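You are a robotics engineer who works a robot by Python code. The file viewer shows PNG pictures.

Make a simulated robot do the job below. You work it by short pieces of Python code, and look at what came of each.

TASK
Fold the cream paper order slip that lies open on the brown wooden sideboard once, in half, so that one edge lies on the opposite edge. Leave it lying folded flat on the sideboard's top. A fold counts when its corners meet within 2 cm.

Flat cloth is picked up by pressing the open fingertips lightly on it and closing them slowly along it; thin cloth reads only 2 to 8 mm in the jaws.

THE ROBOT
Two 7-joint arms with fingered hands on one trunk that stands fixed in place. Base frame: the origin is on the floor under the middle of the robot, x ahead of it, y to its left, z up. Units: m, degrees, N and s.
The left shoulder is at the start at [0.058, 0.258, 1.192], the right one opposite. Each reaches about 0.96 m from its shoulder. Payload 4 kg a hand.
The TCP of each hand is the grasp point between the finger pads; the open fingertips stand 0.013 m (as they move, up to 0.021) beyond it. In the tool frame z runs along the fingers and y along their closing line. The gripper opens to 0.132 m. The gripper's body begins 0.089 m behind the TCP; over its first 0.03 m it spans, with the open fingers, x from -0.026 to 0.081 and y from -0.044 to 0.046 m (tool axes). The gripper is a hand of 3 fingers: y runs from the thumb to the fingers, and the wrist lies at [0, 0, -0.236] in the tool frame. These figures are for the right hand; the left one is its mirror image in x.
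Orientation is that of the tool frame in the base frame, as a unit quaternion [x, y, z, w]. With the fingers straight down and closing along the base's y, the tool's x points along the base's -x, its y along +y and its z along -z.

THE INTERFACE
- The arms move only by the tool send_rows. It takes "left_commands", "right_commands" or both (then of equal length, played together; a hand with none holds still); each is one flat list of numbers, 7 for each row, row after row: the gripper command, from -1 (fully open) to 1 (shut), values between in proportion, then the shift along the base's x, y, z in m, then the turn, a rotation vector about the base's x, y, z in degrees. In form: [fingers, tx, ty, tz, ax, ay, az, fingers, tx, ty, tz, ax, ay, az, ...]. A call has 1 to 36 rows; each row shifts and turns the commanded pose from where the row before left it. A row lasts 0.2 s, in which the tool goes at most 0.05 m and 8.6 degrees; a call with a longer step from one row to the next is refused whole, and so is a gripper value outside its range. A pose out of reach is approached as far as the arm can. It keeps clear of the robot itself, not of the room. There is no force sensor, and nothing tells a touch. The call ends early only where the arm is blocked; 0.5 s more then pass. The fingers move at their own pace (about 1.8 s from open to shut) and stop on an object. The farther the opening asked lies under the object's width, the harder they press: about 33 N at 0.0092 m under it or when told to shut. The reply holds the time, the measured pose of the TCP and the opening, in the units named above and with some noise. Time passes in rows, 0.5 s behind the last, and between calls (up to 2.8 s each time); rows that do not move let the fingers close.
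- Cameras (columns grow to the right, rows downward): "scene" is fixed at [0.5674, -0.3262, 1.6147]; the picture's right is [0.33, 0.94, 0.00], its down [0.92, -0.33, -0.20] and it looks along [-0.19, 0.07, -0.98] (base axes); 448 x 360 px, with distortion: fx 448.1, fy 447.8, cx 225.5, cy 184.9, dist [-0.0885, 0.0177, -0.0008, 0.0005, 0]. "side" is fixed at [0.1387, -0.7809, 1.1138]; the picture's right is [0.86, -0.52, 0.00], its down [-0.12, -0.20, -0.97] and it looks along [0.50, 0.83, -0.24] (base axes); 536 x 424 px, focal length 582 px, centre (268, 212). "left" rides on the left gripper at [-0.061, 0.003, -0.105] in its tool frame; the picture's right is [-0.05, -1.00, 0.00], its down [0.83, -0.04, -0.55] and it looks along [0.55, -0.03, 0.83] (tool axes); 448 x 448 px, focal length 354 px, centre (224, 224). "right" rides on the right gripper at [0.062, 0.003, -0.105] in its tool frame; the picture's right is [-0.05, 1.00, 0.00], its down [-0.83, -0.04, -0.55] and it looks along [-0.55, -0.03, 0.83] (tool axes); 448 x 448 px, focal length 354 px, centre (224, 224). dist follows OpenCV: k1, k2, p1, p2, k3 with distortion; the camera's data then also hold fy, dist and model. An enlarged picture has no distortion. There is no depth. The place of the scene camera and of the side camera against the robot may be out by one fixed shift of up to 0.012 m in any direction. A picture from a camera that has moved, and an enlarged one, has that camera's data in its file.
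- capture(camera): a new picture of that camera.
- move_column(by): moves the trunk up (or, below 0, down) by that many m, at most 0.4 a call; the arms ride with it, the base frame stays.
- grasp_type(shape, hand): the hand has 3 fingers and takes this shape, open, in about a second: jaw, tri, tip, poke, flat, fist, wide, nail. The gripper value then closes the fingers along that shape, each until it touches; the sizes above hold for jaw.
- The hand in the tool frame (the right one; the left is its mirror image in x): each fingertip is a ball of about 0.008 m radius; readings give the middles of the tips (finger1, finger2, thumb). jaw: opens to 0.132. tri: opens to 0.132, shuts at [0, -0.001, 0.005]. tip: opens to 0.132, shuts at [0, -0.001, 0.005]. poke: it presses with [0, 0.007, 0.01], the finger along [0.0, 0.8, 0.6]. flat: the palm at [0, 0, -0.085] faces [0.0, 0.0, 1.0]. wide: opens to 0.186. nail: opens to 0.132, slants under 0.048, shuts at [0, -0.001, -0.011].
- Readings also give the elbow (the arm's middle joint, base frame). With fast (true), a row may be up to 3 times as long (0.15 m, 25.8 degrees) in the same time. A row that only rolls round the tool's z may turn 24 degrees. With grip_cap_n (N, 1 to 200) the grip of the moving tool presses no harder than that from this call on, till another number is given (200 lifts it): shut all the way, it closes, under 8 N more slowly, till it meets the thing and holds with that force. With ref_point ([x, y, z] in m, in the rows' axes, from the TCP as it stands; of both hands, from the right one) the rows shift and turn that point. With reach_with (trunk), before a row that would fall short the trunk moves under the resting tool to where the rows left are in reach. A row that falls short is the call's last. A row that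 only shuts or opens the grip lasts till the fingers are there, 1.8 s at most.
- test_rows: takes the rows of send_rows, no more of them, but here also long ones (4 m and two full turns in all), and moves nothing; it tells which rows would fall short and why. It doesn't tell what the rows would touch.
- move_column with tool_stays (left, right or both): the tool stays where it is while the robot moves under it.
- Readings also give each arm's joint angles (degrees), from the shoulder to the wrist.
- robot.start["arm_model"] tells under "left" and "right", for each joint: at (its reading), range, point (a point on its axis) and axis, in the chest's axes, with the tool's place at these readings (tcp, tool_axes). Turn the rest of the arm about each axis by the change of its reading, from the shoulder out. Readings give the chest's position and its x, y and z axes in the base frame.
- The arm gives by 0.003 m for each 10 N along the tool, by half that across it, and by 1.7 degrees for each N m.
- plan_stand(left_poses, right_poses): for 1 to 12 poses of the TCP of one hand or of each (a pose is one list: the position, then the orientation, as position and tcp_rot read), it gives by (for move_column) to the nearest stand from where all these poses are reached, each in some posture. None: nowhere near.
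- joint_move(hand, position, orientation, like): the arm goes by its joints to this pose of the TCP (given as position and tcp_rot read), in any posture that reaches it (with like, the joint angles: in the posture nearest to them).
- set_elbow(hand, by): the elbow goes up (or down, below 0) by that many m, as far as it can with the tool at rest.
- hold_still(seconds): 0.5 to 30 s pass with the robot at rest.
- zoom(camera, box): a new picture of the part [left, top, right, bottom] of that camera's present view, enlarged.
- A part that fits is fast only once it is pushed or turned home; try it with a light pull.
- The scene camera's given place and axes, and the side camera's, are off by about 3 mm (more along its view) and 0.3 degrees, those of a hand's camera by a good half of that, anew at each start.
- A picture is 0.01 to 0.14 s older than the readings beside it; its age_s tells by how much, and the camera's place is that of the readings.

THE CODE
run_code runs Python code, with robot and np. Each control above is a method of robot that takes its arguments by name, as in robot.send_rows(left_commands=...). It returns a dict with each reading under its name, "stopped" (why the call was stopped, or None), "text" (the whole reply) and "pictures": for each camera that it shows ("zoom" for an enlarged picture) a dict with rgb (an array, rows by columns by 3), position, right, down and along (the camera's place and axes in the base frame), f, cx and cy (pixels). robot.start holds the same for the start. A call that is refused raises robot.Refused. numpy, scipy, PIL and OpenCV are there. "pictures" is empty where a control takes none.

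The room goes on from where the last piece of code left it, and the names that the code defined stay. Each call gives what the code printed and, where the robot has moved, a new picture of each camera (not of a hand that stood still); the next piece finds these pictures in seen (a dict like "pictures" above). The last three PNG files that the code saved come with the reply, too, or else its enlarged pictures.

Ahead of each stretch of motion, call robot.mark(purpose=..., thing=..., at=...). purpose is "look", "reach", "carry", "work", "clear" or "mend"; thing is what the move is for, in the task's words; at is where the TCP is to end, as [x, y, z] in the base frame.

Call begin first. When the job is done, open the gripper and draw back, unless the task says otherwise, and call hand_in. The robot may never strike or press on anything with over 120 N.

Request:
begin()

```text
The code runs in /workdir/runs/start0.
t: 0.0
left_position: [0.5658, -0.0155, 1.0579]
left_tcp_rot: [0.0, 1.0, 0.002, -0.001]
left_opening: 0.1318
left_shape: jaw
left_fingertips: [[-0.012, 0.0742, 0.0048], [0.0118, 0.0743, 0.0048], [0.0001, -0.0752, 0.0045]]
left_joint angles: [96.0, 12.8, -70.1, 71.6, -98.6, 107.6, -32.9]
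left_elbow: [0.3961, 0.3068, 1.1882]
right_position: [0.3639, -0.3951, 1.0293]
right_tcp_rot: [0.0, 1.0, 0.0, 0.001]
right_opening: 0.1321
right_shape: jaw
right_fingertips: [[0.0123, 0.073, 0.0056], [-0.0119, 0.0739, 0.0051], [0.0002, -0.0753, 0.0039]]
right_joint angles: [-1.8, 77.8, 28.3, 123.9, -90.4, 111.4, 119.7]
right_elbow: [0.0746, -0.5939, 1.1302]
trunk travel left (down, up): [-0.225, 0.237]
chest position: [0.0227, -0.0022, 1.1965]
chest axes: [[0.9891, 0.0003, -0.1475], [0.0, 1.0, 0.0018], [0.1475, -0.0018, 0.9891]]
at 0 s; pictures: scene, right, left, side
```

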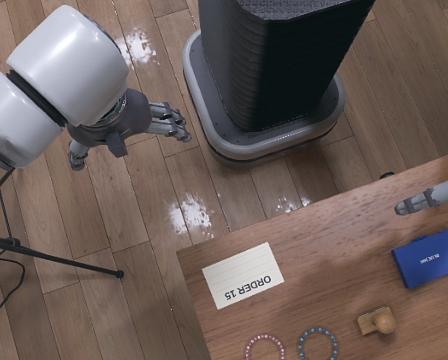

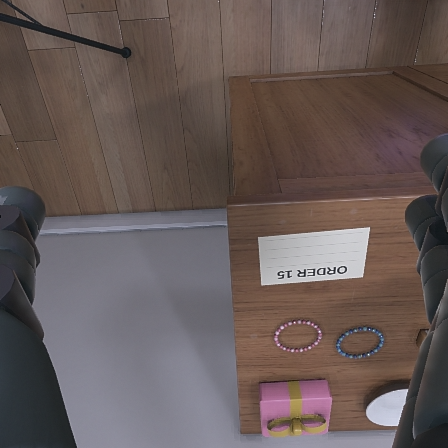

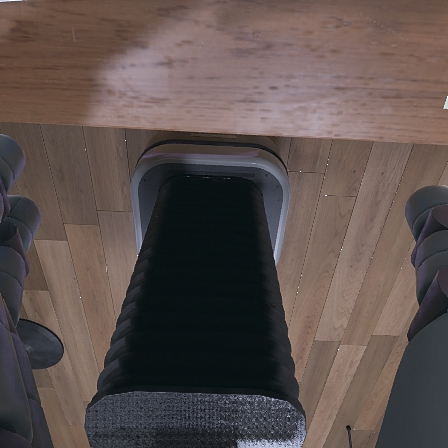

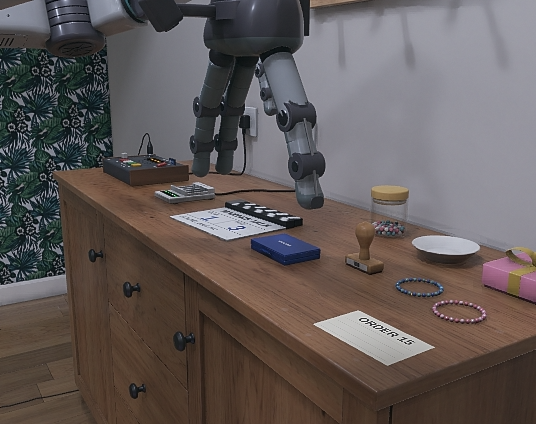

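```python
import numpy as np, json
from PIL import Image
s=robot.start
for k,v in s.items():
    if k not in('pictures','text'): print(k, v)
for c,p in s['pictures'].items():
    print(c,{k:(v if k!='rgb' else v.shape) for k,v in p.items()})
z1=robot.zoom(camera='scene',box=[185,225,305,325])
z2=robot.zoom(camera='side',box=[300,290,450,400])
z3=robot.zoom(camera='right',box=[240,190,390,310])
for z in (z1,z2,z3):
    p=z['pictures']['zoom']; print({k:(v if k!='rgb' else v.shape) for k,v in p.items()})
```

```text
stopped None
t 0.0
left_position [0.5658, -0.0155, 1.0579]
left_tcp_rot [0.0, 1.0, 0.002, -0.001]
left_opening 0.1318
left_shape jaw
left_fingertips [[-0.012, 0.0742, 0.0048], [0.0118, 0.0743, 0.0048], [0.0001, -0.0752, 0.0045]]
left_joint angles [96.0, 12.8, -70.1, 71.6, -98.6, 107.6, -32.9]
left_elbow [0.3961, 0.3068, 1.1882]
right_position [0.3639, -0.3951, 1.0293]
right_tcp_rot [0.0, 1.0, 0.0, 0.001]
right_opening 0.1321
right_shape jaw
right_fingertips [[0.0123, 0.073, 0.0056], [-0.0119, 0.0739, 0.0051], [0.0002, -0.0753, 0.0039]]
right_joint angles [-1.8, 77.8, 28.3, 123.9, -90.4, 111.4, 119.7]
right_elbow [0.0746, -0.5939, 1.1302]
trunk travel left (down, up) [-0.225, 0.237]
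chest position [0.0227, -0.0022, 1.1965]
chest axes [[0.9891, 0.0003, -0.1475], [0.0, 1.0, 0.0018], [0.1475, -0.0018, 0.9891]]
arm_model {'left': {'at': [96.02, 12.75, -70.06, 71.64, -98.64, 107.55, -32.86], 'range': [[-66.0, 170.0], [-23.0, 147.0], [-147.0, 147.0], [2.0, 144.0], [-164.0, 164.0], [-115.0, 115.0], [-172.0, 172.0]], 'point': [[0.0355, 0.1868, 0.0001], [0.0355, 0.2603, 0.0], [0.1343, 0.2828, 0.0107], [0.3701, 0.3064, 0.0472], [0.453, 0.2267, 0.0918], [0.5168, -0.0113, 0.1794], [0.5251, -0.0114, 0.125]], 'axis': [[-0.0003, -1.0, 0.0018], [-0.1085, 0.0018, 0.9941], [-0.9696, -0.2207, -0.1055], [0.1768, -0.3343, -0.9257], [-0.4658, 0.8002, -0.3779], [0.8307, 0.5425, 0.1249], [-0.1503, 0.0025, 0.9886]], 'slides': [False, False, False, False, False, False, False], 'tcp': [0.5523, -0.0118, -0.0543], 'tool_axes': [[-0.9886, 0.0, -0.1503], [0.0004, 1.0, -0.0025], [0.1503, -0.0025, -0.9886]]}, 'right': {'at': [-1.78, 77.85, 28.27, 123.89, -90.36, 111.38, 119.74], 'range': [[-66.0, 170.0], [-23.0, 147.0], [-147.0, 147.0], [2.0, 144.0], [-164.0, 164.0], [-115.0, 115.0], [-172.0, 172.0]], 'point': [[0.0354, -0.1825, 0.0007], [0.0354, -0.2561, 0.0009], [0.0347, -0.3557, -0.0204], [0.0615, -0.5913, -0.0562], [0.1657, -0.5635, 0.0034], [0.3224, -0.3897, 0.1201], [0.3307, -0.3899, 0.0657]], 'axis': [[-0.0003, -1.0, 0.0018], [-0.9996, 0.0003, 0.0273], [-0.006, -0.978, -0.2087], [-0.45, -0.1837, 0.8739], [0.7447, 0.4629, 0.4808], [-0.4901, 0.8683, -0.0769], [0.1504, -0.0027, -0.9886]], 'slides': [False, False, False, False, False, False, False], 'tcp': [0.3579, -0.3903, -0.1136], 'tool_axes': [[-0.9886, 0.0, -0.1504], [0.0004, 1.0, -0.0026], [0.1504, -0.0027, -0.9886]]}}
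scene {'position': array([ 0.5674, -0.3262,  1.6147]), 'right': array([0.3331, 0.9429, 0.    ]), 'down': array([ 0.9234, -0.3262, -0.2022]), 'along': array([-0.1907,  0.0674, -0.9793]), 'f': 448.1, 'cx': 225.5, 'cy': 184.9, 'fy': 447.8, 'dist': array([-0.0885,  0.0177, -0.0008,  0.0005,  0.    ]), 'model': 'radial', 'age_s': 0.085, 'rgb': (360, 448, 3)}
right {'position': array([ 0.3024, -0.3909,  1.1327]), 'right': array([5.090e-02, 9.987e-01, 6.000e-04]), 'down': array([ 0.8301, -0.0426,  0.5561]), 'along': array([ 0.5553, -0.0279, -0.8312]), 'f': 354.2, 'cx': 224.0, 'cy': 224.0, 'age_s': 0.021, 'rgb': (448, 448, 3)}
left {'position': array([ 0.6262, -0.0131,  1.1636]), 'right': array([ 0.0506, -0.9988, -0.0021]), 'down': array([-0.8302, -0.0433,  0.5558]), 'along': array([-0.5552, -0.0264, -0.8313]), 'f': 354.2, 'cx': 224.0, 'cy': 224.0, 'age_s': 0.031, 'rgb': (448, 448, 3)}
side {'position': array([ 0.1387, -0.7809,  1.1138]), 'right': array([ 0.8554, -0.518 ,  0.    ]), 'down': array([-0.1221, -0.2017, -0.9718]), 'along': array([ 0.5034,  0.8313, -0.2358]), 'f': 582.5, 'cx': 268.0, 'cy': 212.0, 'age_s': 0.099, 'rgb': (424, 536, 3)}
{'position': array([ 0.5674, -0.3262,  1.6147]), 'right': array([0.3331, 0.9429, 0.    ]), 'down': array([ 0.9234, -0.3262, -0.2022]), 'along': array([-0.1907,  0.0674, -0.9793]), 'f': 1578.8, 'cx': 154.3, 'cy': -141.8, 'age_s': 0.085, 'rgb': (358, 448, 3)}
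{'position': array([ 0.1387, -0.7809,  1.1138]), 'right': array([ 0.8554, -0.518 ,  0.    ]), 'down': array([-0.1221, -0.2017, -0.9718]), 'along': array([ 0.5034,  0.8313, -0.2358]), 'f': 2081.3, 'cx': -114.3, 'cy': -263.3, 'age_s': 0.099, 'rgb': (424, 536, 3)}
{'position': array([ 0.3024, -0.3909,  1.1327]), 'right': array([5.090e-02, 9.987e-01, 6.000e-04]), 'down': array([ 0.8301, -0.0426,  0.5561]), 'along': array([ 0.5553, -0.0279, -0.8312]), 'f': 1057.8, 'cx': -47.8, 'cy': 146.3, 'age_s': 0.021, 'rgb': (448, 448, 3)}
at 0 s; pictures: 002_zoom.png, 003_zoom.png, 004_zoom.png
```

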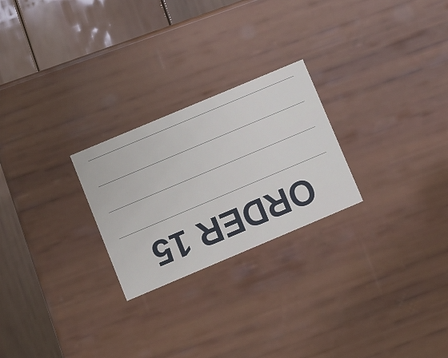

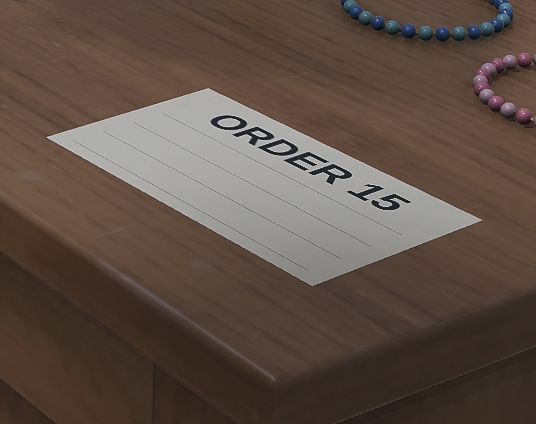

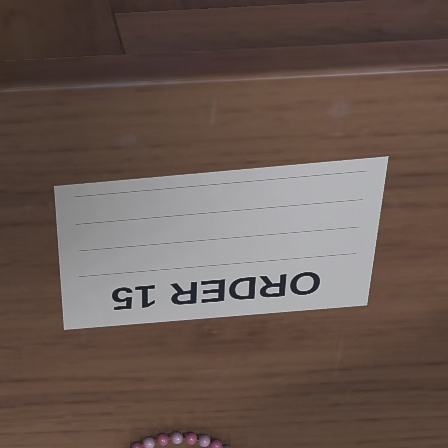

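```python
import cv2
def ray(p,u,v):
    if 'dist' in p and p['dist'] is not None and np.any(p['dist']):
        K=np.array([[p['f'],0,p['cx']],[0,p.get('fy',p['f']),p['cy']],[0,0,1]])
        x,y=cv2.undistortPoints(np.array([[[u,v]]],float),K,np.array(p['dist']))[0,0]
    else:
        x=(u-p['cx'])/p['f']; y=(v-p['cy'])/p['f']
    d=np.array(p['right'])*x+np.array(p['down'])*y+np.array(p['along'])
    return np.array(p['position']),d/np.linalg.norm(d)
def tri(rs):
    A=np.zeros((3,3));b=np.zeros(3)
    for o,d in rs:
        M=np.eye(3)-np.outer(d,d);A+=M;b+=M@o
    x=np.linalg.solve(A,b)
    return x,[np.linalg.norm(np.cross(x-o,d)) for o,d in rs]
def onz(p,u,v,z):
    o,d=ray(p,u,v);return o+d*(z-o[2])/d[2]
def proj(p,X):
    X=np.array(X)-p['position']; c=np.array([X@p['right'],X@p['down'],X@p['along']])
    x,y=c[0]/c[2],c[1]/c[2]
    if 'dist' in p and p['dist'] is not None:
        k1,k2,p1,p2,k3=p['dist'];r2=x*x+y*y;r=1+k1*r2+k2*r2*r2
        x,y=x*r+2*p1*x*y+p2*(r2+2*x*x),y*r+p1*(r2+2*y*y)+2*p2*x*y
    return np.array([p['f']*x+p['cx'],p.get('fy',p['f'])*y+p['cy']])
P1,P2,P3=[z['pictures']['zoom'] for z in (z1,z2,z3)]
# near-right, near-left, far-left, far-right
c1=[(70.5,155),(303,59.5),(363,201),(127.5,300.5)]
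c2=[(313,286),(47,137),(208.5,88),(482,220)]
c3=[(54,186),(388.5,156),(367.5,305.5),(64,330)]
np.set_printoptions(precision=4,suppress=True)
for a,b,c in zip(c1,c2,c3):
    r=[ray(P1,*a),ray(P2,*b),ray(P3,*c)]
    print(tri(r),tri(r[:2])[0],tri(r[1:])[0],tri([r[0],r[2]])[0])
```

```text
(array([ 0.5402, -0.3628,  0.8074]), [np.float64(0.0017738723050094894), np.float64(0.0008307386747464981), np.float64(0.0013616650788380832)]) [ 0.5406 -0.3619  0.8073] [ 0.5394 -0.3643  0.8084] [ 0.54   -0.3626  0.8067]
(array([ 0.5341, -0.2362,  0.8065]), [np.float64(0.0021887373977057655), np.float64(0.0011490964065239916), np.float64(0.0028607674330763328)]) [ 0.5345 -0.2345  0.8071] [ 0.5303 -0.2413  0.8106] [ 0.5348 -0.2357  0.803 ]
(array([ 0.6098, -0.2321,  0.8064]), [np.float64(0.001622044306927537), np.float64(0.0012304111488782182), np.float64(0.0024006734223468973)]) [ 0.6102 -0.2309  0.8072] [ 0.6055 -0.2364  0.8099] [ 0.6107 -0.2316  0.8032]
(array([ 0.6161, -0.3586,  0.8069]), [np.float64(0.0012345593205238224), np.float64(0.0008552418672936131), np.float64(0.0013158487862041874)]) [ 0.6165 -0.3579  0.8073] [ 0.6146 -0.36    0.8082] [ 0.6163 -0.3585  0.8054]
at 0 s; pictures: none, as the robot has not moved
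```

```python
S=robot.start['pictures']
H=0.807
for n,(u,v) in dict(corner=(177,251),e1=(448,154),e2=(210,359),pink=(265,350),blue=(317,345),stamp=(375,322),pad1=(391,250),pad2=(408,288)).items():
    print(n,onz(S['scene'],u,v,H))
for n,(u,v) in dict(corner=(228,206),e1=(405,198),e2=(240,432),pink=(297,320),pinkL=(322,336),pinkR=(274,336),blue=(360,326),gift=(260,383)).items():
    print(n,onz(S['right'],u,v,H))
print(onz(P3,0,91,H),onz(P3,448,68,H), onz(P1,0,85,H),onz(P1,240,0,H),onz(P1,60,357,H))
print(onz(P2,275,383,H),onz(P2,0,198,H),onz(P2,536,285,H))
robot.zoom(camera='side',box=[330,350,430,424])
robot.zoom(camera='scene',box=[160,200,448,360])
robot.zoom(camera='side',box=[200,150,536,424]);
```

```text
corner [ 0.4953 -0.3929  0.807 ]
e1 [0.4949 0.1497 0.807 ]
e2 [ 0.6908 -0.3982  0.807 ]
pink [ 0.7084 -0.3035  0.807 ]
blue [ 0.7314 -0.2154  0.807 ]
stamp [ 0.7306 -0.1046  0.807 ]
pad1 [ 0.6236 -0.0282  0.807 ]
pad2 [ 0.6968 -0.0256  0.807 ]
corner [ 0.4971 -0.3964  0.807 ]
e1 [ 0.4968 -0.2095  0.807 ]
e2 [ 0.9769 -0.3959  0.807 ]
pink [ 0.681  -0.3112  0.807 ]
pinkL [ 0.7159 -0.2741  0.807 ]
pinkR [ 0.7124 -0.3414  0.807 ]
blue [ 0.6976 -0.2242  0.807 ]
gift [ 0.825  -0.3604  0.807 ]
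[ 0.4971 -0.3835  0.807 ] [ 0.4958 -0.2253  0.807 ] [ 0.4948 -0.3836  0.807 ] [ 0.4948 -0.2539  0.807 ] [ 0.6302 -0.3974  0.807 ]
[ 0.4957 -0.3975  0.807 ] [ 0.4945 -0.2654  0.807 ] [ 0.5994 -0.3964  0.807 ]
at 0 s; pictures: 005_zoom.png, 006_zoom.png, 007_zoom.png
```

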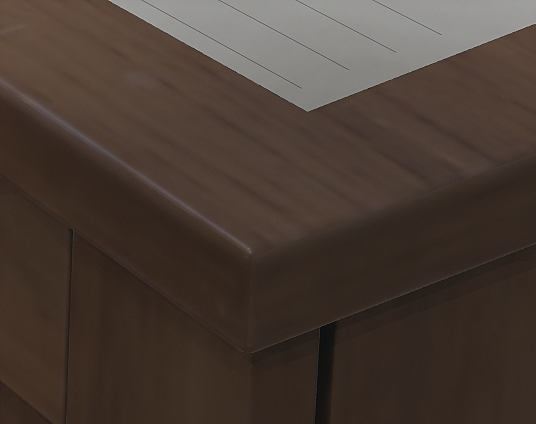

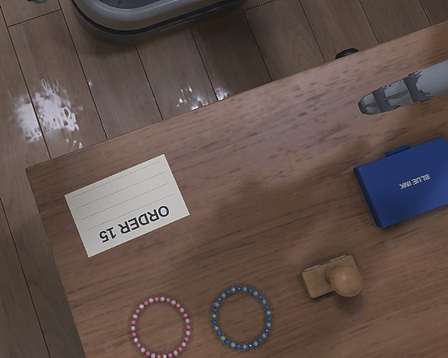

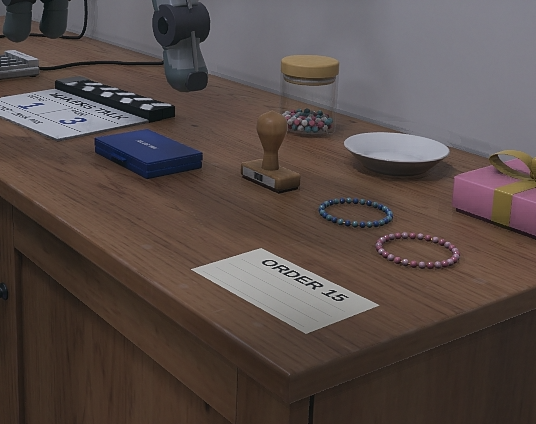

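```python
robot.zoom(camera='side',box=[160,40,360,220])
robot.zoom(camera='scene',box=[60,70,200,180])
robot.zoom(camera='left',box=[0,120,130,330]);
```

```text
at 0 s; pictures: 008_zoom.png, 009_zoom.png, 010_zoom.png
```

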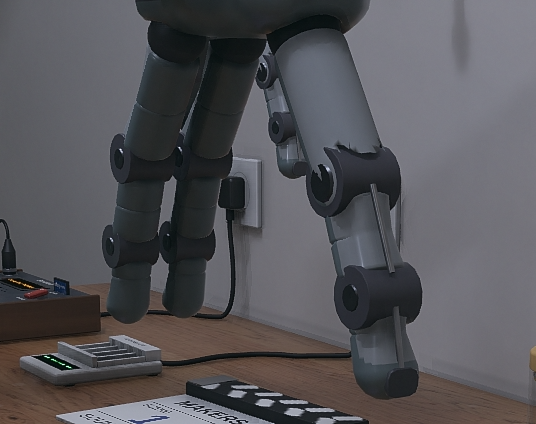

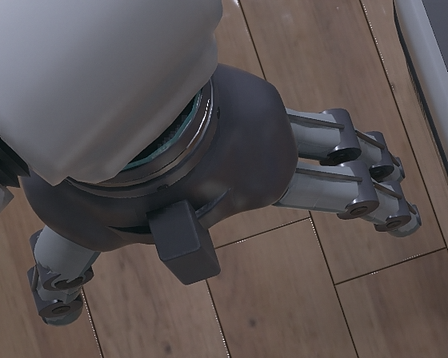

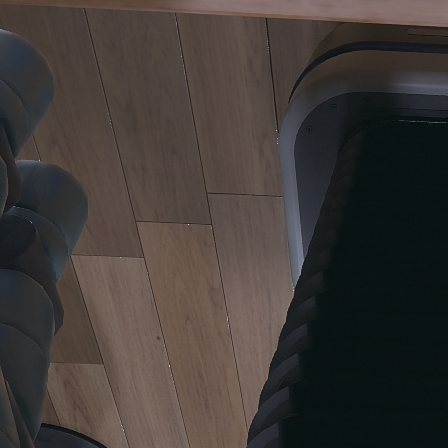

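```python
from scipy.spatial.transform import Rotation as Ro, Slerp
R0=Ro.from_quat([0,1,0,0])
def Rx(d): return Ro.from_euler('x',d,degrees=True)
def Ry(d): return Ro.from_euler('y',d,degrees=True)
def Rz(d): return Ro.from_euler('z',d,degrees=True)
FT=np.array([0,0.0742,0.0048])
def Lpose(tip,lean,back=0,yaw=0,ft=FT):
    R=Rz(yaw)*Ry(-back)*Rx(-lean)*R0
    return np.array(tip)-R.apply(ft),R
RP=Ro.from_matrix(np.array([[0,-1,0],[0,0,-1],[1,0,0]]).T)
def pl(p): return list(map(float,p[0]))+list(map(float,p[1].as_quat()))
for nm,lp in dict(a=Lpose([0.572,-0.245,0.815],10),b=Lpose([0.54,-0.323,0.815],10),c=Lpose([0.54,-0.32,0.815],45),d=Lpose([0.56,-0.378,0.815],45),e=Lpose([0.56,-0.378,0.815],20),f=Lpose([0.56,-0.30,0.815],20)).items():
    r=robot.plan_stand(left_poses=[pl(lp)]); print(nm,r['text'])
r=robot.plan_stand(right_poses=[pl(([0.507,-0.425,0.807],RP)),pl(([0.507,-0.37,0.86],Rx(-90)*RP)),pl(([0.507,-0.33,0.825],Rx(-170)*RP))]);print(r['text'])
```

```text
a by: None
b by: None
c by: -0.1
d by: None
e by: None
f by: None
by: 0.0
at 0 s; pictures: scene, side
```

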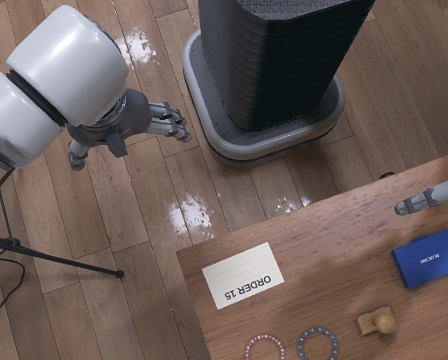

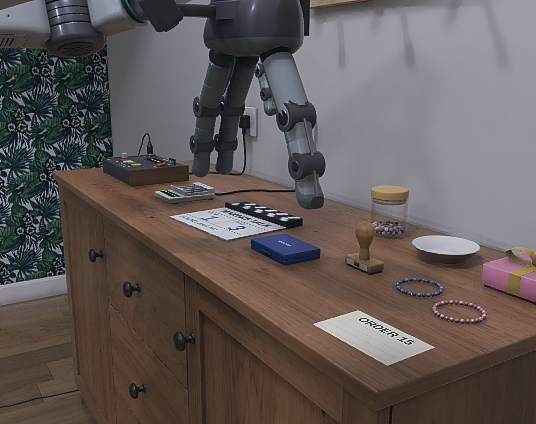

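```python
def cur(hand,st):
    return np.array(st[hand+'_position']),Ro.from_quat(st[hand+'_tcp_rot'])
def rows_from(p0,poses,grips):
    out=[];p,R=p0
    for (q,Q),g in zip(poses,grips):
        out+= [float(g)]+list(map(float,np.array(q)-p))+list(map(float,(Q*R.inv()).as_rotvec(degrees=True)))
        p,R=np.array(q),Q
    return out
RB=Ro.from_matrix(np.array([[0,1,0],[0,0,1],[1,0,0]]).T)  # fingers on top
st=robot.start
for nm,Rb in (('fingers on top',RB),('thumb on top',RP)):
  for dy in (0.06,0.12):
    Rd=Ry(48)*Rb
    ft=FT if Rb is RB else np.array([0,-0.075,0.004])
    poses=[(np.array([0.575,-0.335,0.86])-Rd.apply(ft),Rd),(np.array([0.575,-0.335,0.815])-Rd.apply(ft),Rd),(np.array([0.505,-0.335+dy,0.815])-Rd.apply(ft),Rd),
       ([0.478,-0.345+dy,0.807],Rb),([0.505,-0.31+dy,0.86],Rx(-85)*Rb),([0.505,-0.255+dy,0.825],Ry(8)*Rx(-165)*Rb)]
    r=robot.test_rows(right_commands=rows_from(cur('right',st),poses,[-1]*6))
    print(nm,dy,r['text'])
print({k:v for k,v in r.items() if k not in('text','pictures')})
```

```text
fingers on top 0.06 every row is in reach
right fingertips at the last pose, as now bent (base frame): [[0.498, -0.186, 0.751], [0.499, -0.162, 0.757], [0.518, -0.212, 0.896]]
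fingers on top 0.12 right hand would fall short: row 3, 4 (row 3: joint 5, 7 at its end (1 is at the shoulder); short by 0.071 m and 1.0 degrees; another posture of the arm reaches the last pose; with reach_with the robot looks for a place from which the rows are in reach)
right fingertips at the last pose, as now bent (base frame): [[0.498, -0.126, 0.751], [0.499, -0.102, 0.757], [0.518, -0.152, 0.896]]
thumb on top 0.06 right hand would fall short: row 4, 6 (row 4: joint 5 at its end (1 is at the shoulder); short by 0.05 m and 48.0 degrees; another posture of the arm reaches the last pose; with reach_with the robot looks for a place from which the rows are in reach)
right fingertips at the last pose, as now bent (base frame): [[0.519, -0.201, 0.898], [0.518, -0.224, 0.892], [0.498, -0.174, 0.753]]
thumb on top 0.12 right hand would fall short: row 4, 5, 6 (row 4: joint 1, 2, 5 at its end (1 is at the shoulder); short by 0.048 m and 46.0 degrees; another posture of the arm reaches the last pose; with reach_with the robot looks for a place from which the rows are in reach)
right fingertips at the last pose, as now bent (base frame): [[0.519, -0.141, 0.898], [0.518, -0.164, 0.892], [0.498, -0.114, 0.753]]
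{'stopped': None, 'right hand would fall short': 'row 4, 5, 6 (row 4: joint 1, 2, 5 at its end (1 is at the shoulder); short by 0.048 m and 46.0 degrees; another posture of the arm reaches the last pose; with reach_with the robot looks for a place from which the rows are in reach)', 'right fingertips at the last pose, as now bent (base frame)': [[0.519, -0.141, 0.898], [0.518, -0.164, 0.892], [0.498, -0.114, 0.753]]}
at 0 s; pictures: scene, side
```

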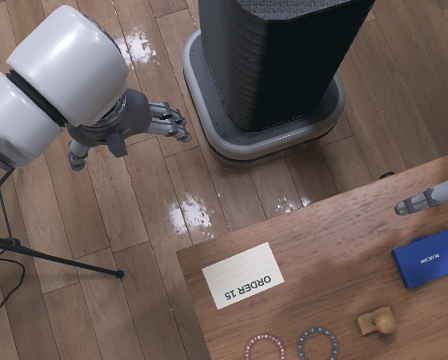

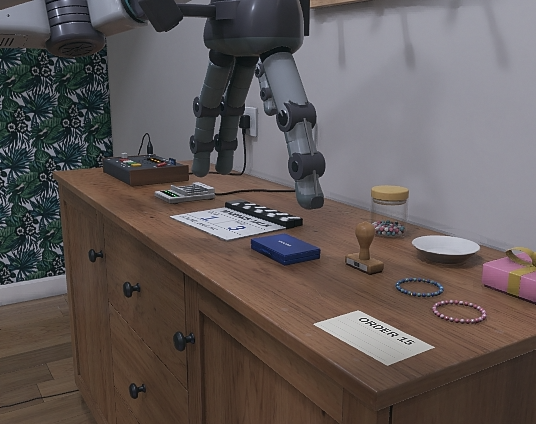

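```python
from scipy.optimize import least_squares
AM=robot.start['arm_model']
def chest(st): return np.array(st['chest position']),np.array(st['chest axes']).T
def fk(hand,q,ch):
    m=AM[hand];Rm=np.eye(3);t=np.zeros(3);pts=[]
    for i in range(7):
        a=np.array(m['axis'][i]);a=a/np.linalg.norm(a);p=np.array(m['point'][i])
        pts.append(Rm@p+t)
        Ri=Ro.from_rotvec(a*np.radians(q[i]-m['at'][i])).as_matrix()
        t=Rm@(p-Ri@p)+t;Rm=Rm@Ri
    c,C=ch
    T=np.array(m['tool_axes']).T
    return c+C@(Rm@np.array(m['tcp'])+t),Ro.from_matrix(C@Rm@T),[c+C@x for x in pts]
ch0=chest(robot.start)
for h in('left','right'):
    p,R,pts=fk(h,robot.start[h+'_joint angles'],ch0);print(h,p,R.as_quat(),np.array(pts))
```

```text
left [ 0.5611 -0.013   1.0609] [-0.0003  1.      0.0002  0.0005] [[ 0.0578  0.1846  1.1917]
 [ 0.0578  0.2581  1.1917]
 [ 0.1571  0.2807  1.1877]
 [ 0.3957  0.3045  1.189 ]
 [ 0.4844  0.2249  1.2206]
 [ 0.5608 -0.0132  1.2973]
 [ 0.5609 -0.0131  1.2422]]
right [ 0.3599 -0.3923  1.0305] [-0.0002  1.     -0.0004  0.0016] [[ 0.0578 -0.1847  1.1916]
 [ 0.0578 -0.2583  1.1917]
 [ 0.054  -0.3578  1.1705]
 [ 0.0752 -0.5933  1.1305]
 [ 0.187  -0.5657  1.1742]
 [ 0.3592 -0.3921  1.2669]
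 [ 0.3594 -0.3922  1.2119]]
at 0 s; pictures: none, as the robot has not moved
```

```python
def ik(hand,pos,R,q0,ch,w=0.002,lim=True):
    rg=np.array(AM[hand]['range']);q0=np.array(q0,float)
    def f(q):
        p,Q,_=fk(hand,q,ch)
        return np.r_[(p-pos)*100,(Q*R.inv()).as_rotvec()*20,(q-q0)*w]
    b=(rg[:,0],rg[:,1]) if lim else (-np.inf,np.inf)
    s=least_squares(f,np.clip(q0,rg[:,0]+.1,rg[:,1]-.1) if lim else q0,bounds=b,max_nfev=60)
    return s.x,np.linalg.norm(s.fun[:6])
def follow(hand,p0,poses,q,ch,n=6,lim=True):
    p,R=p0
    for (pp,Q) in poses:
        sl=Slerp([0,1],Ro.concatenate([R,Q]))
        for t in np.linspace(0,1,n+1)[1:]:
            q,e=ik(hand,p+(np.array(pp)-p)*t,sl(t),q,ch,lim=lim)
        p,R=np.array(pp),Q
        print('  ',np.round(q),round(e,3),'elbow',fk(hand,q,ch)[2][3])
    return q
np.set_printoptions(precision=3,suppress=True,linewidth=150)
for nm,Rb in (('fingers on top',RB),('thumb on top',RP)):
  for dy in (0.06,):
    Rd=Ry(48)*Rb
    ft=FT if Rb is RB else np.array([0,-0.075,0.004])
    poses=[(np.array([0.575,-0.335,0.86])-Rd.apply(ft),Rd),(np.array([0.575,-0.335,0.815])-Rd.apply(ft),Rd),(np.array([0.505,-0.335+dy,0.815])-Rd.apply(ft),Rd),
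       ([0.478,-0.345+dy,0.807],Rb),([0.505,-0.31+dy,0.86],Rx(-85)*Rb),([0.505,-0.255+dy,0.825],Ry(8)*Rx(-165)*Rb)]
    print(nm);follow('right',cur('right',st),poses,st['right_joint angles'],ch0,lim=False)
```

```text
fingers on top
   [  -8.   29.   12.  124. -152.   67.  187.] 0.0 elbow [ 0.004 -0.428  0.901]
   [ -10.   28.   10.  119. -154.   60.  186.] 0.0 elbow [-0.006 -0.42   0.898]
   [ -21.   22.    7.  132. -164.   61.  191.] 0.0 elbow [-0.069 -0.392  0.904]
   [ -30.   11.    8.  118. -181.   -9.  194.] 0.0 elbow [-0.121 -0.326  0.91 ]
   [ -26.   13.    1.  131. -220.   10.  146.] 0.0 elbow [-0.102 -0.335  0.901]
   [ -14.   32.  -22.  131. -231.   39.   85.] 0.0 elbow [-0.028 -0.429  0.91 ]
thumb on top
   [ -50.  115.   27.  124. -153.   42.   93.] 0.001 elbow [ 0.207 -0.56   1.25 ]
   [ -62.  118.   32.  120. -162.   42.  100.] 0.0 elbow [ 0.231 -0.55   1.226]
   [ -69.  120.   37.  133. -168.   58.  107.] 0.0 elbow [ 0.246 -0.542  1.208]
   [ -96.  127.   38.  126. -230.   97.  129.] 0.0 elbow [ 0.265 -0.517  1.112]
   [ -79.  144.   28.  130. -211.  106.   51.] 0.0 elbow [ 0.343 -0.446  1.18 ]
   [ -75.  172.   24.  123. -182.  107.  -11.] 0.0 elbow [ 0.397 -0.295  1.201]
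at 0 s; pictures: none, as the robot has not moved
```

```python
print(z1.keys())
PSI=15
Rd0=Rz(2.8)*Ry(48)*RB
Rd1=Rz(-PSI)*Ry(48)*RB
Rp=Rz(-PSI)*RB
pre=(np.array([0.58,-0.297,0.875])-Rd0.apply(FT),Rd0)
print(pre[0])
for q0 in ([-8,45,15,124,40,-75,5],[-8,30,12,124,28,-67,7],[-8,60,20,124,55,-85,5]):
    q,e=ik('right',pre[0],pre[1],q0,ch0);print('IK',np.round(q),e,fk('right',q,ch0)[2][3])
    qs=np.array(st['right_joint angles'])
    print(np.array([fk('right',qs+(q-qs)*t,ch0)[0] for t in np.linspace(0,1,8)]).T)
    poses=[(np.array([0.58,-0.297,0.815])-Rd0.apply(FT),Rd0),(np.array([0.522,-0.21,0.815])-Rd1.apply(FT),Rd1),
       ([0.478,-0.25,0.807],Rp),([0.495,-0.21,0.86],Rp*Rz(-85)),([0.503,-0.16,0.825],Rp*Rz(-165))]
    follow('right',pre,poses,q,ch0,lim=False)
```

```text
dict_keys(['stopped', 'text', '3.52 times; it has an f, cx and cy of its own', 'pictures'])
[ 0.522 -0.3    0.829]
IK [ -5.  25. -11. 132.   6. -72.  23.] 0.001177108346605981 [ 0.015 -0.396  0.883]
[[ 0.36   0.397  0.437  0.491  0.553  0.596  0.591  0.522]
 [-0.392 -0.272 -0.198 -0.204 -0.272 -0.343 -0.357 -0.3  ]
 [ 1.031  1.036  1.105  1.179  1.192  1.112  0.969  0.829]]
   [ -8.  23. -12. 125.   3. -62.  23.] 0.0 elbow [-0.002 -0.386  0.881]
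   [-12.   4. -28. 123. -34. -71.  43.] 0.0 elbow [-0.037 -0.268  0.864]
   [-17.  25. -26. 105. -98. -49. 115.] 0.001 elbow [-0.053 -0.389  0.897]
   [-18.  14. -24. 111. -97. -43.  17.] 0.0 elbow [-0.061 -0.328  0.88 ]
   [ -16.    3.  -23.  102. -111.  -40.  -56.] 0.0 elbow [-0.057 -0.265  0.871]
IK [ -5.  19.  -9. 131.   5. -73.  18.] 0.0008070200511131751 [ 0.013 -0.366  0.871]
[[ 0.36   0.399  0.44   0.494  0.554  0.595  0.588  0.522]
 [-0.392 -0.272 -0.2   -0.213 -0.287 -0.36  -0.369 -0.3  ]
 [ 1.031  1.037  1.11   1.186  1.197  1.113  0.967  0.829]]
   [ -8.  18. -10. 124.   2. -64.  17.] 0.0 elbow [-0.005 -0.357  0.872]
   [-14.  -1. -26. 123. -36. -69.  39.] 0.0 elbow [-0.045 -0.239  0.867]
   [ -19.   22.  -23.  105. -101.  -46.  116.] 0.001 elbow [-0.063 -0.374  0.895]
   [ -21.    7.  -18.  111. -105.  -36.   19.] 0.0 elbow [-0.079 -0.29   0.881]
   [ -21.   -7.  -14.  103. -127.  -30.  -48.] 0.0 elbow [-0.078 -0.211  0.883]
IK [ -5.  30. -13. 132.   7. -70.  28.] 0.0016457565555523762 [ 0.018 -0.424  0.896]
[[ 0.36   0.395  0.433  0.487  0.55   0.596  0.592  0.522]
 [-0.392 -0.273 -0.196 -0.196 -0.258 -0.326 -0.346 -0.3  ]
 [ 1.031  1.035  1.1    1.173  1.186  1.111  0.97   0.829]]
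   [ -8.  28. -15. 125.   3. -61.  28.] 0.0 elbow [ 0.002 -0.412  0.893]
   [-11.   9. -31. 123. -33. -73.  48.] 0.0 elbow [-0.026 -0.296  0.863]
   [-16.  28. -29. 105. -95. -52. 115.] 0.0 elbow [-0.042 -0.404  0.9  ]
   [-14.  20. -29. 111. -92. -49.  16.] 0.0 elbow [-0.041 -0.36   0.882]
   [ -11.   12.  -31.  101. -101.  -49.  -60.] 0.0 elbow [-0.03  -0.312  0.867]
at 0 s; pictures: none, as the robot has not moved
```

```python
Rv0=Rz(2.8)*R0; Rv1=Rz(-PSI)*R0
poses=[([0.575,-0.297,0.86],Rv0),([0.575,-0.297,0.82],Rv0),([0.516,-0.21,0.82],Rv1),([0.50,-0.22,0.87],Rv1)]
qa=follow('right',cur('right',st),poses,st['right_joint angles'],ch0)
for q0 in ([-17,25,-26,105,-98,-49,115],[-10,45,-30,115,-90,-60,115]):
    qb,e=ik('right',np.array([0.44,-0.24,0.83]),Rp,q0,ch0);print(np.round(qb),e,fk('right',qb,ch0)[2][3])
    print(np.array([fk('right',qa+(qb-qa)*t,ch0)[0] for t in np.linspace(0,1,9)]).T)
for via in ([],[([0.46,-0.25,0.87],Rz(30)*RB)],[([0.46,-0.25,0.87],Rz(20)*Ry(20)*RB)],[([0.46,-0.25,0.87],Rz(-30)*Ry(10)*RB)]):
    ps=poses+via+[([0.44,-0.24,0.81],Rp),([0.478,-0.25,0.807],Rp),([0.495,-0.21,0.86],Rp*Rz(-85)),([0.503,-0.16,0.825],Rp*Rz(-170))]
    r=robot.test_rows(right_commands=rows_from(cur('right',st),ps,[-1]*len(ps)));print(r['text'].split('\n')[0])
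```

```text
[-57. 136.  38.  86. -67.  59. 115.] 0.0 elbow [ 0.303 -0.48   1.277]
   [-62. 138.  38.  84. -67.  55. 115.] 0.0 elbow [ 0.314 -0.473  1.259]
   [-58. 145.  35.  97. -70.  50. 149.] 0.0 elbow [ 0.331 -0.44   1.286]
   [-50. 140.  35. 103. -70.  55. 149.] 0.0 elbow [ 0.303 -0.462  1.313]
[-24.  26. -26. 112. -99. -52. 113.] 0.00013559607047297235 [-0.082 -0.395  0.912]
[[ 0.5    0.526  0.531  0.521  0.503  0.484  0.467  0.453  0.44 ]
 [-0.22  -0.288 -0.344 -0.378 -0.388 -0.373 -0.338 -0.29  -0.24 ]
 [ 0.87   0.853  0.832  0.809  0.788  0.774  0.774  0.793  0.83 ]]
[-16.  36. -38. 112. -89. -63. 112.] 0.0001680705482218806 [-0.035 -0.444  0.921]
[[ 0.5    0.529  0.539  0.534  0.519  0.5    0.481  0.461  0.44 ]
 [-0.22  -0.286 -0.341 -0.377 -0.389 -0.377 -0.344 -0.296 -0.24 ]
 [ 0.87   0.855  0.838  0.819  0.802  0.789  0.788  0.801  0.83 ]]
right hand would fall short: row 5, 6, 7, 8 (row 5: joint 2, 7 at its end (1 is at the shoulder); short by 0.072 m and 99.0 degrees; another posture of the arm reaches the last pose; with reach_with the robot looks for a place from which the rows are in reach)
every row is in reach
right hand would fall short: row 6, 7, 8, 9 (row 6: joint 1, 2 at its end (1 is at the shoulder); short by 0.047 m and 29.0 degrees; another posture of the arm reaches the last pose; with reach_with the robot looks for a place from which the rows are in reach)
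right hand would fall short: row 5, 6, 7, 8, 9 (row 5: joint 2, 7 at its end (1 is at the shoulder); short by 0.042 m and 105.0 degrees; another posture of the arm reaches the last pose; with reach_with the robot looks for a place from which the rows are in reach)
at 0 s; pictures: scene, side
```

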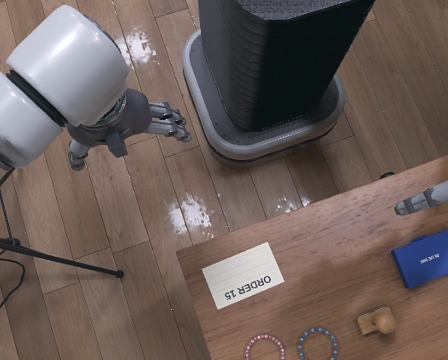

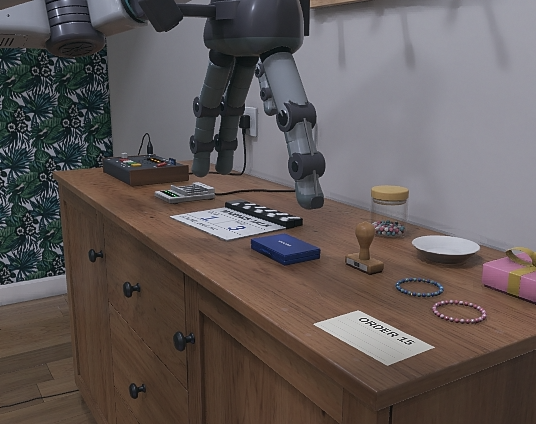

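```python
def tst(hand,p0,ps):
    r=robot.test_rows(**{hand+'_commands':rows_from(p0,ps,[-1]*len(ps))});return r['text'].split('\n')[0][:170]
for yaw0,pit in ((20,50),(30,50),(30,60),(40,60),(40,70)):
  for dy in (0.06,0.09):
    Ra=Rz(yaw0)*Ry(pit)*RB;Rb=Rz(yaw0-17.8)*Ry(pit)*RB
    ps=[(np.array([0.568,-0.297,0.87])-Ra.apply(FT),Ra),(np.array([0.568,-0.297,0.815])-Ra.apply(FT),Ra),(np.array([0.51,-0.297+dy,0.815])-Rb.apply(FT),Rb),
        ([0.478,-0.34+dy,0.807],Rp),([0.495,-0.30+dy,0.86],Rp*Rz(-85)),([0.503,-0.25+dy,0.825],Rp*Rz(-170))]
    print(yaw0,pit,dy,'thumb',ps[1][0]+Ra.apply([0,-0.075,0.004]),tst('right',cur('right',st),ps))
    if dy==0.09: follow('right',cur('right',st),ps[:4],st['right_joint angles'],ch0,lim=False)
```

```text
20 50 0.06 thumb [ 0.46  -0.336  0.72 ] right hand would fall short: row 3, 4, 5 (row 3: joint 5, 7 at its end (1 is at the shoulder); short by 0.012 m and 2.0 degrees; another posture of the arm reaches the la
20 50 0.09 thumb [ 0.46  -0.336  0.72 ] right hand would fall short: row 3, 4, 5, 6 (row 3: joint 5, 7 at its end (1 is at the shoulder); short by 0.03 m and 4.0 degrees; another posture of the arm reaches the 
   [  -7.   38.   12.  119. -131.   65.  169.] 0.0 elbow [ 0.017 -0.473  0.93 ]
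   [  -9.   36.    9.  114. -133.   58.  165.] 0.0 elbow [ 0.006 -0.461  0.922]
   [ -16.   16.   -2.  133. -173.   68.  191.] 0.0 elbow [-0.048 -0.352  0.881]
   [ -29.  -22.    9.  122. -214.  -10.  202.] 0.001 elbow [-0.111 -0.137  0.922]
30 50 0.06 thumb [ 0.469 -0.354  0.72 ] every row is in reach
30 50 0.09 thumb [ 0.469 -0.354  0.72 ] right hand would fall short: row 4, 5, 6 (row 4: the arm would meet the robot's body; short by 0.022 m and 23.0 degrees; another posture of the arm reaches the last pose;
   [  -6.   42.   12.  113. -120.   64.  155.] 0.0 elbow [ 0.026 -0.488  0.942]
   [  -7.   39.    9.  108. -121.   58.  150.] 0.0 elbow [ 0.017 -0.474  0.931]
   [ -17.   21.    2.  130. -159.   64.  180.] 0.0 elbow [-0.046 -0.381  0.891]
   [ -29.  -18.    8.  119. -195.  -11.  186.] 0.0 elbow [-0.114 -0.157  0.915]
30 60 0.06 thumb [ 0.456 -0.362  0.741] every row is in reach
30 60 0.09 thumb [ 0.456 -0.362  0.741] right hand would fall short: row 4, 5, 6 (row 4: joint 1, 2 at its end (1 is at the shoulder); short by 0.03 m and 40.0 degrees; another posture of the arm reaches the la
   [   2.   53.    4.  113. -119.   71.  166.] 0.0 elbow [ 0.065 -0.529  0.985]
   [  -0.   50.    1.  109. -122.   65.  162.] 0.0 elbow [ 0.056 -0.517  0.97 ]
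   [  -5.   38.   -7.  130. -152.   77.  196.] 0.0 elbow [ 0.028 -0.462  0.92 ]
   [ -30.  -25.    9.  124. -227.  -10.  213.] 0.002 elbow [-0.108 -0.12   0.927]
40 60 0.06 thumb [ 0.469 -0.38   0.741] every row is in reach
40 60 0.09 thumb [ 0.469 -0.38   0.741] right hand would fall short: row 4, 5, 6 (row 4: the arm would meet the robot's body; short by 0.009 m and 15.0 degrees; another posture of the arm reaches the last pose;
   [   4.   55.    2.  107. -111.   71.  152.] 0.0 elbow [ 0.075 -0.536  0.995]
   [   3.   52.   -1.  103. -113.   66.  148.] 0.0 elbow [ 0.068 -0.524  0.978]
   [  -5.   43.   -5.  126. -142.   72.  185.] 0.0 elbow [ 0.03  -0.486  0.939]
   [ -29.  -21.    9.  121. -208.  -10.  197.] 0.001 elbow [-0.112 -0.143  0.919]
40 70 0.06 thumb [ 0.46  -0.387  0.765] right hand would fall short: row 5 (row 5: the arm would meet the robot's body; short by 0.004 m and 5.0 degrees; another posture of the arm reaches the last pose; with r
40 70 0.09 thumb [ 0.46  -0.387  0.765] right hand would fall short: row 4, 5, 6 (row 4: joint 5, 7 at its end (1 is at the shoulder); short by 0.025 m and 51.0 degrees; another posture of the arm reaches the l
   [-40. 112.  20. 106. -76.  38. 162.] 0.0 elbow [ 0.18  -0.569  1.261]
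   [-50. 116.  22. 102. -75.  30. 161.] 0.0 elbow [ 0.209 -0.559  1.249]
   [ -53.  129.   29.  121. -115.   36.  236.] 0.001 elbow [ 0.268 -0.513  1.278]
   [-104.  139.   51.  122. -215.  113.  303.] 0.0 elbow [ 0.304 -0.461  1.07 ]
at 0 s; pictures: scene, side
```

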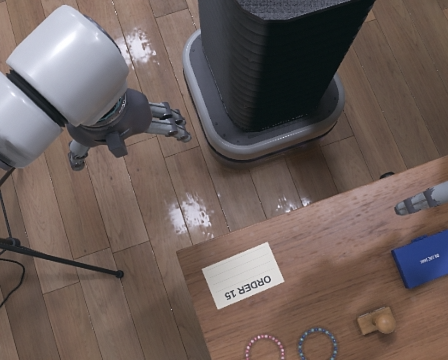

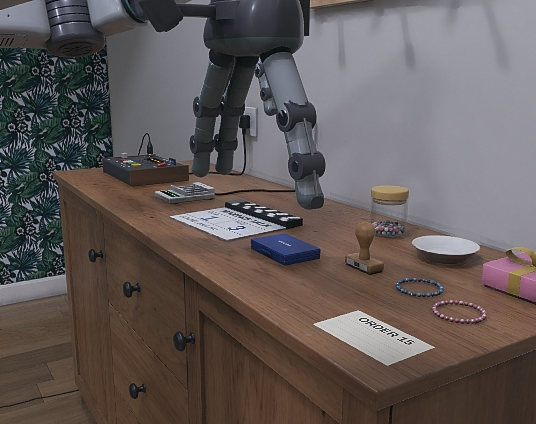

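```python
CMD={h:cur(h,robot.start) for h in('left','right')}
G={'left':-1.0,'right':-1.0}
def gof(w): return 1-w/0.066
def ease(n):
    t=np.linspace(0,1,n+1)[1:]; return 0.5*t+0.5*(t*t*(3-2*t))
def seg(p0,p1,n,e=True):
    sl=Slerp([0,1],Ro.concatenate([p0[1],p1[1]]))
    ts=ease(n) if e else np.linspace(0,1,n+1)[1:]
    return [(np.array(p0[0])+(np.array(p1[0])-np.array(p0[0]))*t,sl(min(t,1))) for t in ts]
def show(r):
    for k in ('t','stopped'): print(k,r.get(k),end='; ')
    print()
    for h in('left','right'):
        if h+'_position' in r:
            p,R=cur(h,r)
            print(h,'pos',np.round(p,4).tolist(),'err mm',np.round((p-CMD[h][0])*1000,1),'rot err',np.round((R*CMD[h][1].inv()).as_rotvec(degrees=True),2),'open',r[h+'_opening'],'q',r[h+'_joint angles'])
            print('   tips tool',r[h+'_fingertips'],'base',np.round(p+R.apply(np.array(r[h+'_fingertips'])),4).tolist())
def play(left=None,right=None,gl=None,gr=None,**kw):
    global last
    a={};n=max(len(left or []),len(right or []))
    for h,ps,g in(('left',left,gl),('right',right,gr)):
        if ps is None: continue
        ps=list(ps)+[ps[-1]]*(n-len(ps))
        g=G[h] if g is None else g
        g=[g]*n if np.isscalar(g) else list(g)+[g[-1]]*(n-len(g))
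        a[h]=(rows_from(CMD[h],ps,g),ps[-1],g[-1])
    r=robot.send_rows(**{h+'_commands':v[0] for h,v in a.items()},**kw)
    for h,v in a.items(): CMD[h]=(np.array(v[1][0]),v[1][1]);G[h]=v[2]
    last=r;show(r);return r
tgt=(np.array([0.579,-0.297,0.848]),Rz(2.8)*R0)
robot.mark(purpose='reach',thing='cream paper order slip',at=tgt[0].tolist())
r=play(right=seg(CMD['right'],tgt,10),gr=gof(0.062))
print(r['text'])
```

```text
t 3.2; stopped None; 
left pos [0.5655, -0.0154, 1.0582] err mm [-0.3  0.1  0.3] rot err [0. 0. 0.] open 0.1318 q [96.0, 12.7, -70.1, 71.8, -98.6, 107.6, -32.6]
   tips tool [[-0.012, 0.0742, 0.0048], [0.0118, 0.0743, 0.0048], [0.0001, -0.0752, 0.0045]] base [[0.5775, 0.0588, 1.0537], [0.5537, 0.0589, 1.0537], [0.5654, -0.0906, 1.0534]]
right pos [0.5789, -0.2957, 0.8474] err mm [-0.1  1.3 -0.6] rot err [ 0.11  0.23 -0.28] open 0.0611 q [-54.9, 139.0, 32.5, 86.5, -62.8, 54.9, 113.9]
   tips tool [[0.0122, 0.039, 0.0052], [-0.0117, 0.0386, 0.0051], [0.0001, -0.0397, 0.0042]] base [[0.565, -0.2573, 0.8423], [0.5889, -0.2566, 0.8423], [0.5805, -0.3354, 0.8431]]
t: 3.2
left_position: [0.5655, -0.0154, 1.0582]
left_tcp_rot: [0.0, 1.0, 0.002, -0.001]
left_opening: 0.1318
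left_shape: jaw
left_fingertips: [[-0.012, 0.0742, 0.0048], [0.0118, 0.0743, 0.0048], [0.0001, -0.0752, 0.0045]]
left_joint angles: [96.0, 12.7, -70.1, 71.8, -98.6, 107.6, -32.6]
left_elbow: [0.3978, 0.3072, 1.1907]
right_position: [0.5789, -0.2957, 0.8474]
right_tcp_rot: [-0.022, 1.0, 0.001, -0.002]
right_opening: 0.0611
right_shape: jaw
right_fingertips: [[0.0122, 0.039, 0.0052], [-0.0117, 0.0386, 0.0051], [0.0001, -0.0397, 0.0042]]
right_joint angles: [-54.9, 139.0, 32.5, 86.5, -62.8, 54.9, 113.9]
right_elbow: [0.3062, -0.4696, 1.2899]
right joints allow a turn about the tool's z of: [60.0, -290.0]
trunk travel left (down, up): [-0.225, 0.237]
chest position: [0.0238, -0.0009, 1.1972]
chest axes: [[0.989, 0.0002, -0.148], [0.0, 1.0, 0.0012], [0.148, -0.0012, 0.989]]
at 3 s; pictures: scene, right, side
```

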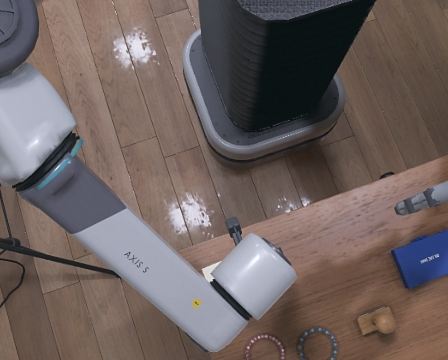

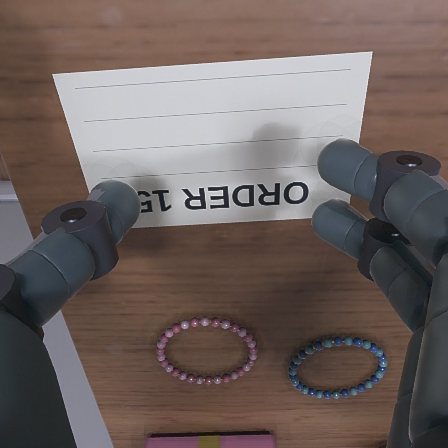

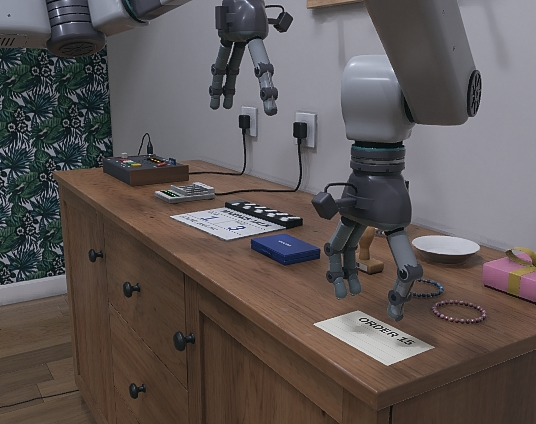

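```python
np.set_printoptions(precision=4,suppress=True,linewidth=150)
pr=seen['right']
def refine(p,pts,w=4):
    g=cv2.cvtColor(p['rgb'],cv2.COLOR_RGB2GRAY)
    return cv2.cornerSubPix(g,np.array(pts,np.float32).reshape(-1,1,2),(w,w),(-1,-1),(3,40,0.01)).reshape(-1,2)
a=refine(pr,[(52.5,74),(372.5,51.5)]);b=refine(P3,c3[:2]);print(a,b)
X=[]
for i in range(2):
    x=tri([ray(pr,*a[i]),ray(P3,*b[i])]);print(x);X.append(x[0])
print(np.linalg.norm(X[0]-X[1]))
for z in (0.805,0.807,0.809):
    A=[onz(pr,*a[i],z) for i in range(2)];B=[onz(P3,*b[i],z) for i in range(2)]
    print(z,A,np.linalg.norm(A[0]-A[1]),np.linalg.norm(B[0]-B[1]))
z=robot.zoom(camera='side',box=[305,210,445,370])['pictures']['zoom']
p,R=cur('right',last)
print([proj(z,p+R.apply(t)) for t in last['right_fingertips']])
print([proj(pr,p+R.apply(t)) for t in last['right_fingertips']])
```

```text
[[ 51.5039  73.7056]
 [372.2534  50.9118]] [[ 53.4071 185.6013]
 [388.1649 155.6312]]
(array([ 0.5447, -0.3644,  0.8014]), [np.float64(0.0007876445807212749), np.float64(0.0007876445807214755)])
(array([ 0.5386, -0.2367,  0.7983]), [np.float64(0.0009361394711064424), np.float64(0.000936139471106468)])
0.12783811983463686
0.805 [array([ 0.5446, -0.3634,  0.805 ]), array([ 0.5377, -0.2403,  0.805 ])] 0.12331925919040489 0.12557779015007822
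0.807 [array([ 0.5442, -0.3625,  0.807 ]), array([ 0.5375, -0.2411,  0.807 ])] 0.12164486327471716 0.12481137092426141
0.809 [array([ 0.5439, -0.3616,  0.809 ]), array([ 0.5372, -0.2418,  0.809 ])] 0.11997046735902933 0.12404495169844465
[array([186.3229, 234.8025]), array([225.5395, 224.3442]), array([330.2995, 285.5839])]
[array([342.4216, 158.3963]), array([332.7898, 218.7869]), array([115.4526, 202.3448])]
at 3 s; pictures: 042_zoom.png
```

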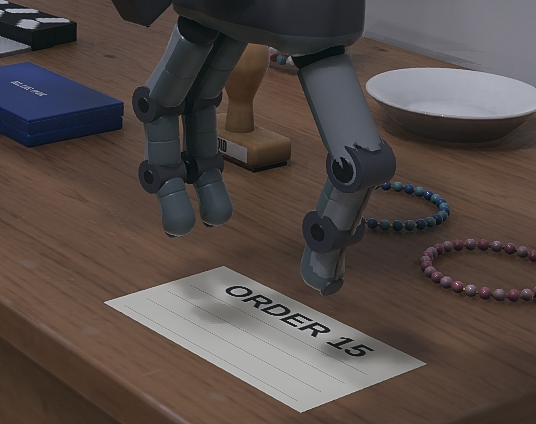

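```python
zA=robot.zoom(camera='side',box=[325,260,415,330])['pictures']['zoom']
p,R=cur('right',last)
print([proj(zA,p+R.apply(t)) for t in last['right_fingertips']],zA['f'])
zB=robot.zoom(camera='side',box=[200,55,290,125])['pictures']['zoom']
p,R=cur('left',last)
print([proj(zB,p+R.apply(t)) for t in last['left_fingertips']])
zC=robot.zoom(camera='scene',box=[373,175,448,235])['pictures']['zoom']
print([proj(zC,p+R.apply(t)) for t in last['left_fingertips']],zC['f'])
```

```text
[array([114.3064, 233.4896]), array([202.4429, 209.9853]), array([437.883, 347.617])] 3468.9
[array([183.3145, 327.0092]), array([103.5924, 329.7939]), array([436.9982, 365.5386])]
[array([783.0044,  48.6724]), array([735.6925, -48.5202]), array([150.8087, 218.2343])] 2553.6
at 3 s; pictures: 043_zoom.png, 044_zoom.png, 045_zoom.png
```

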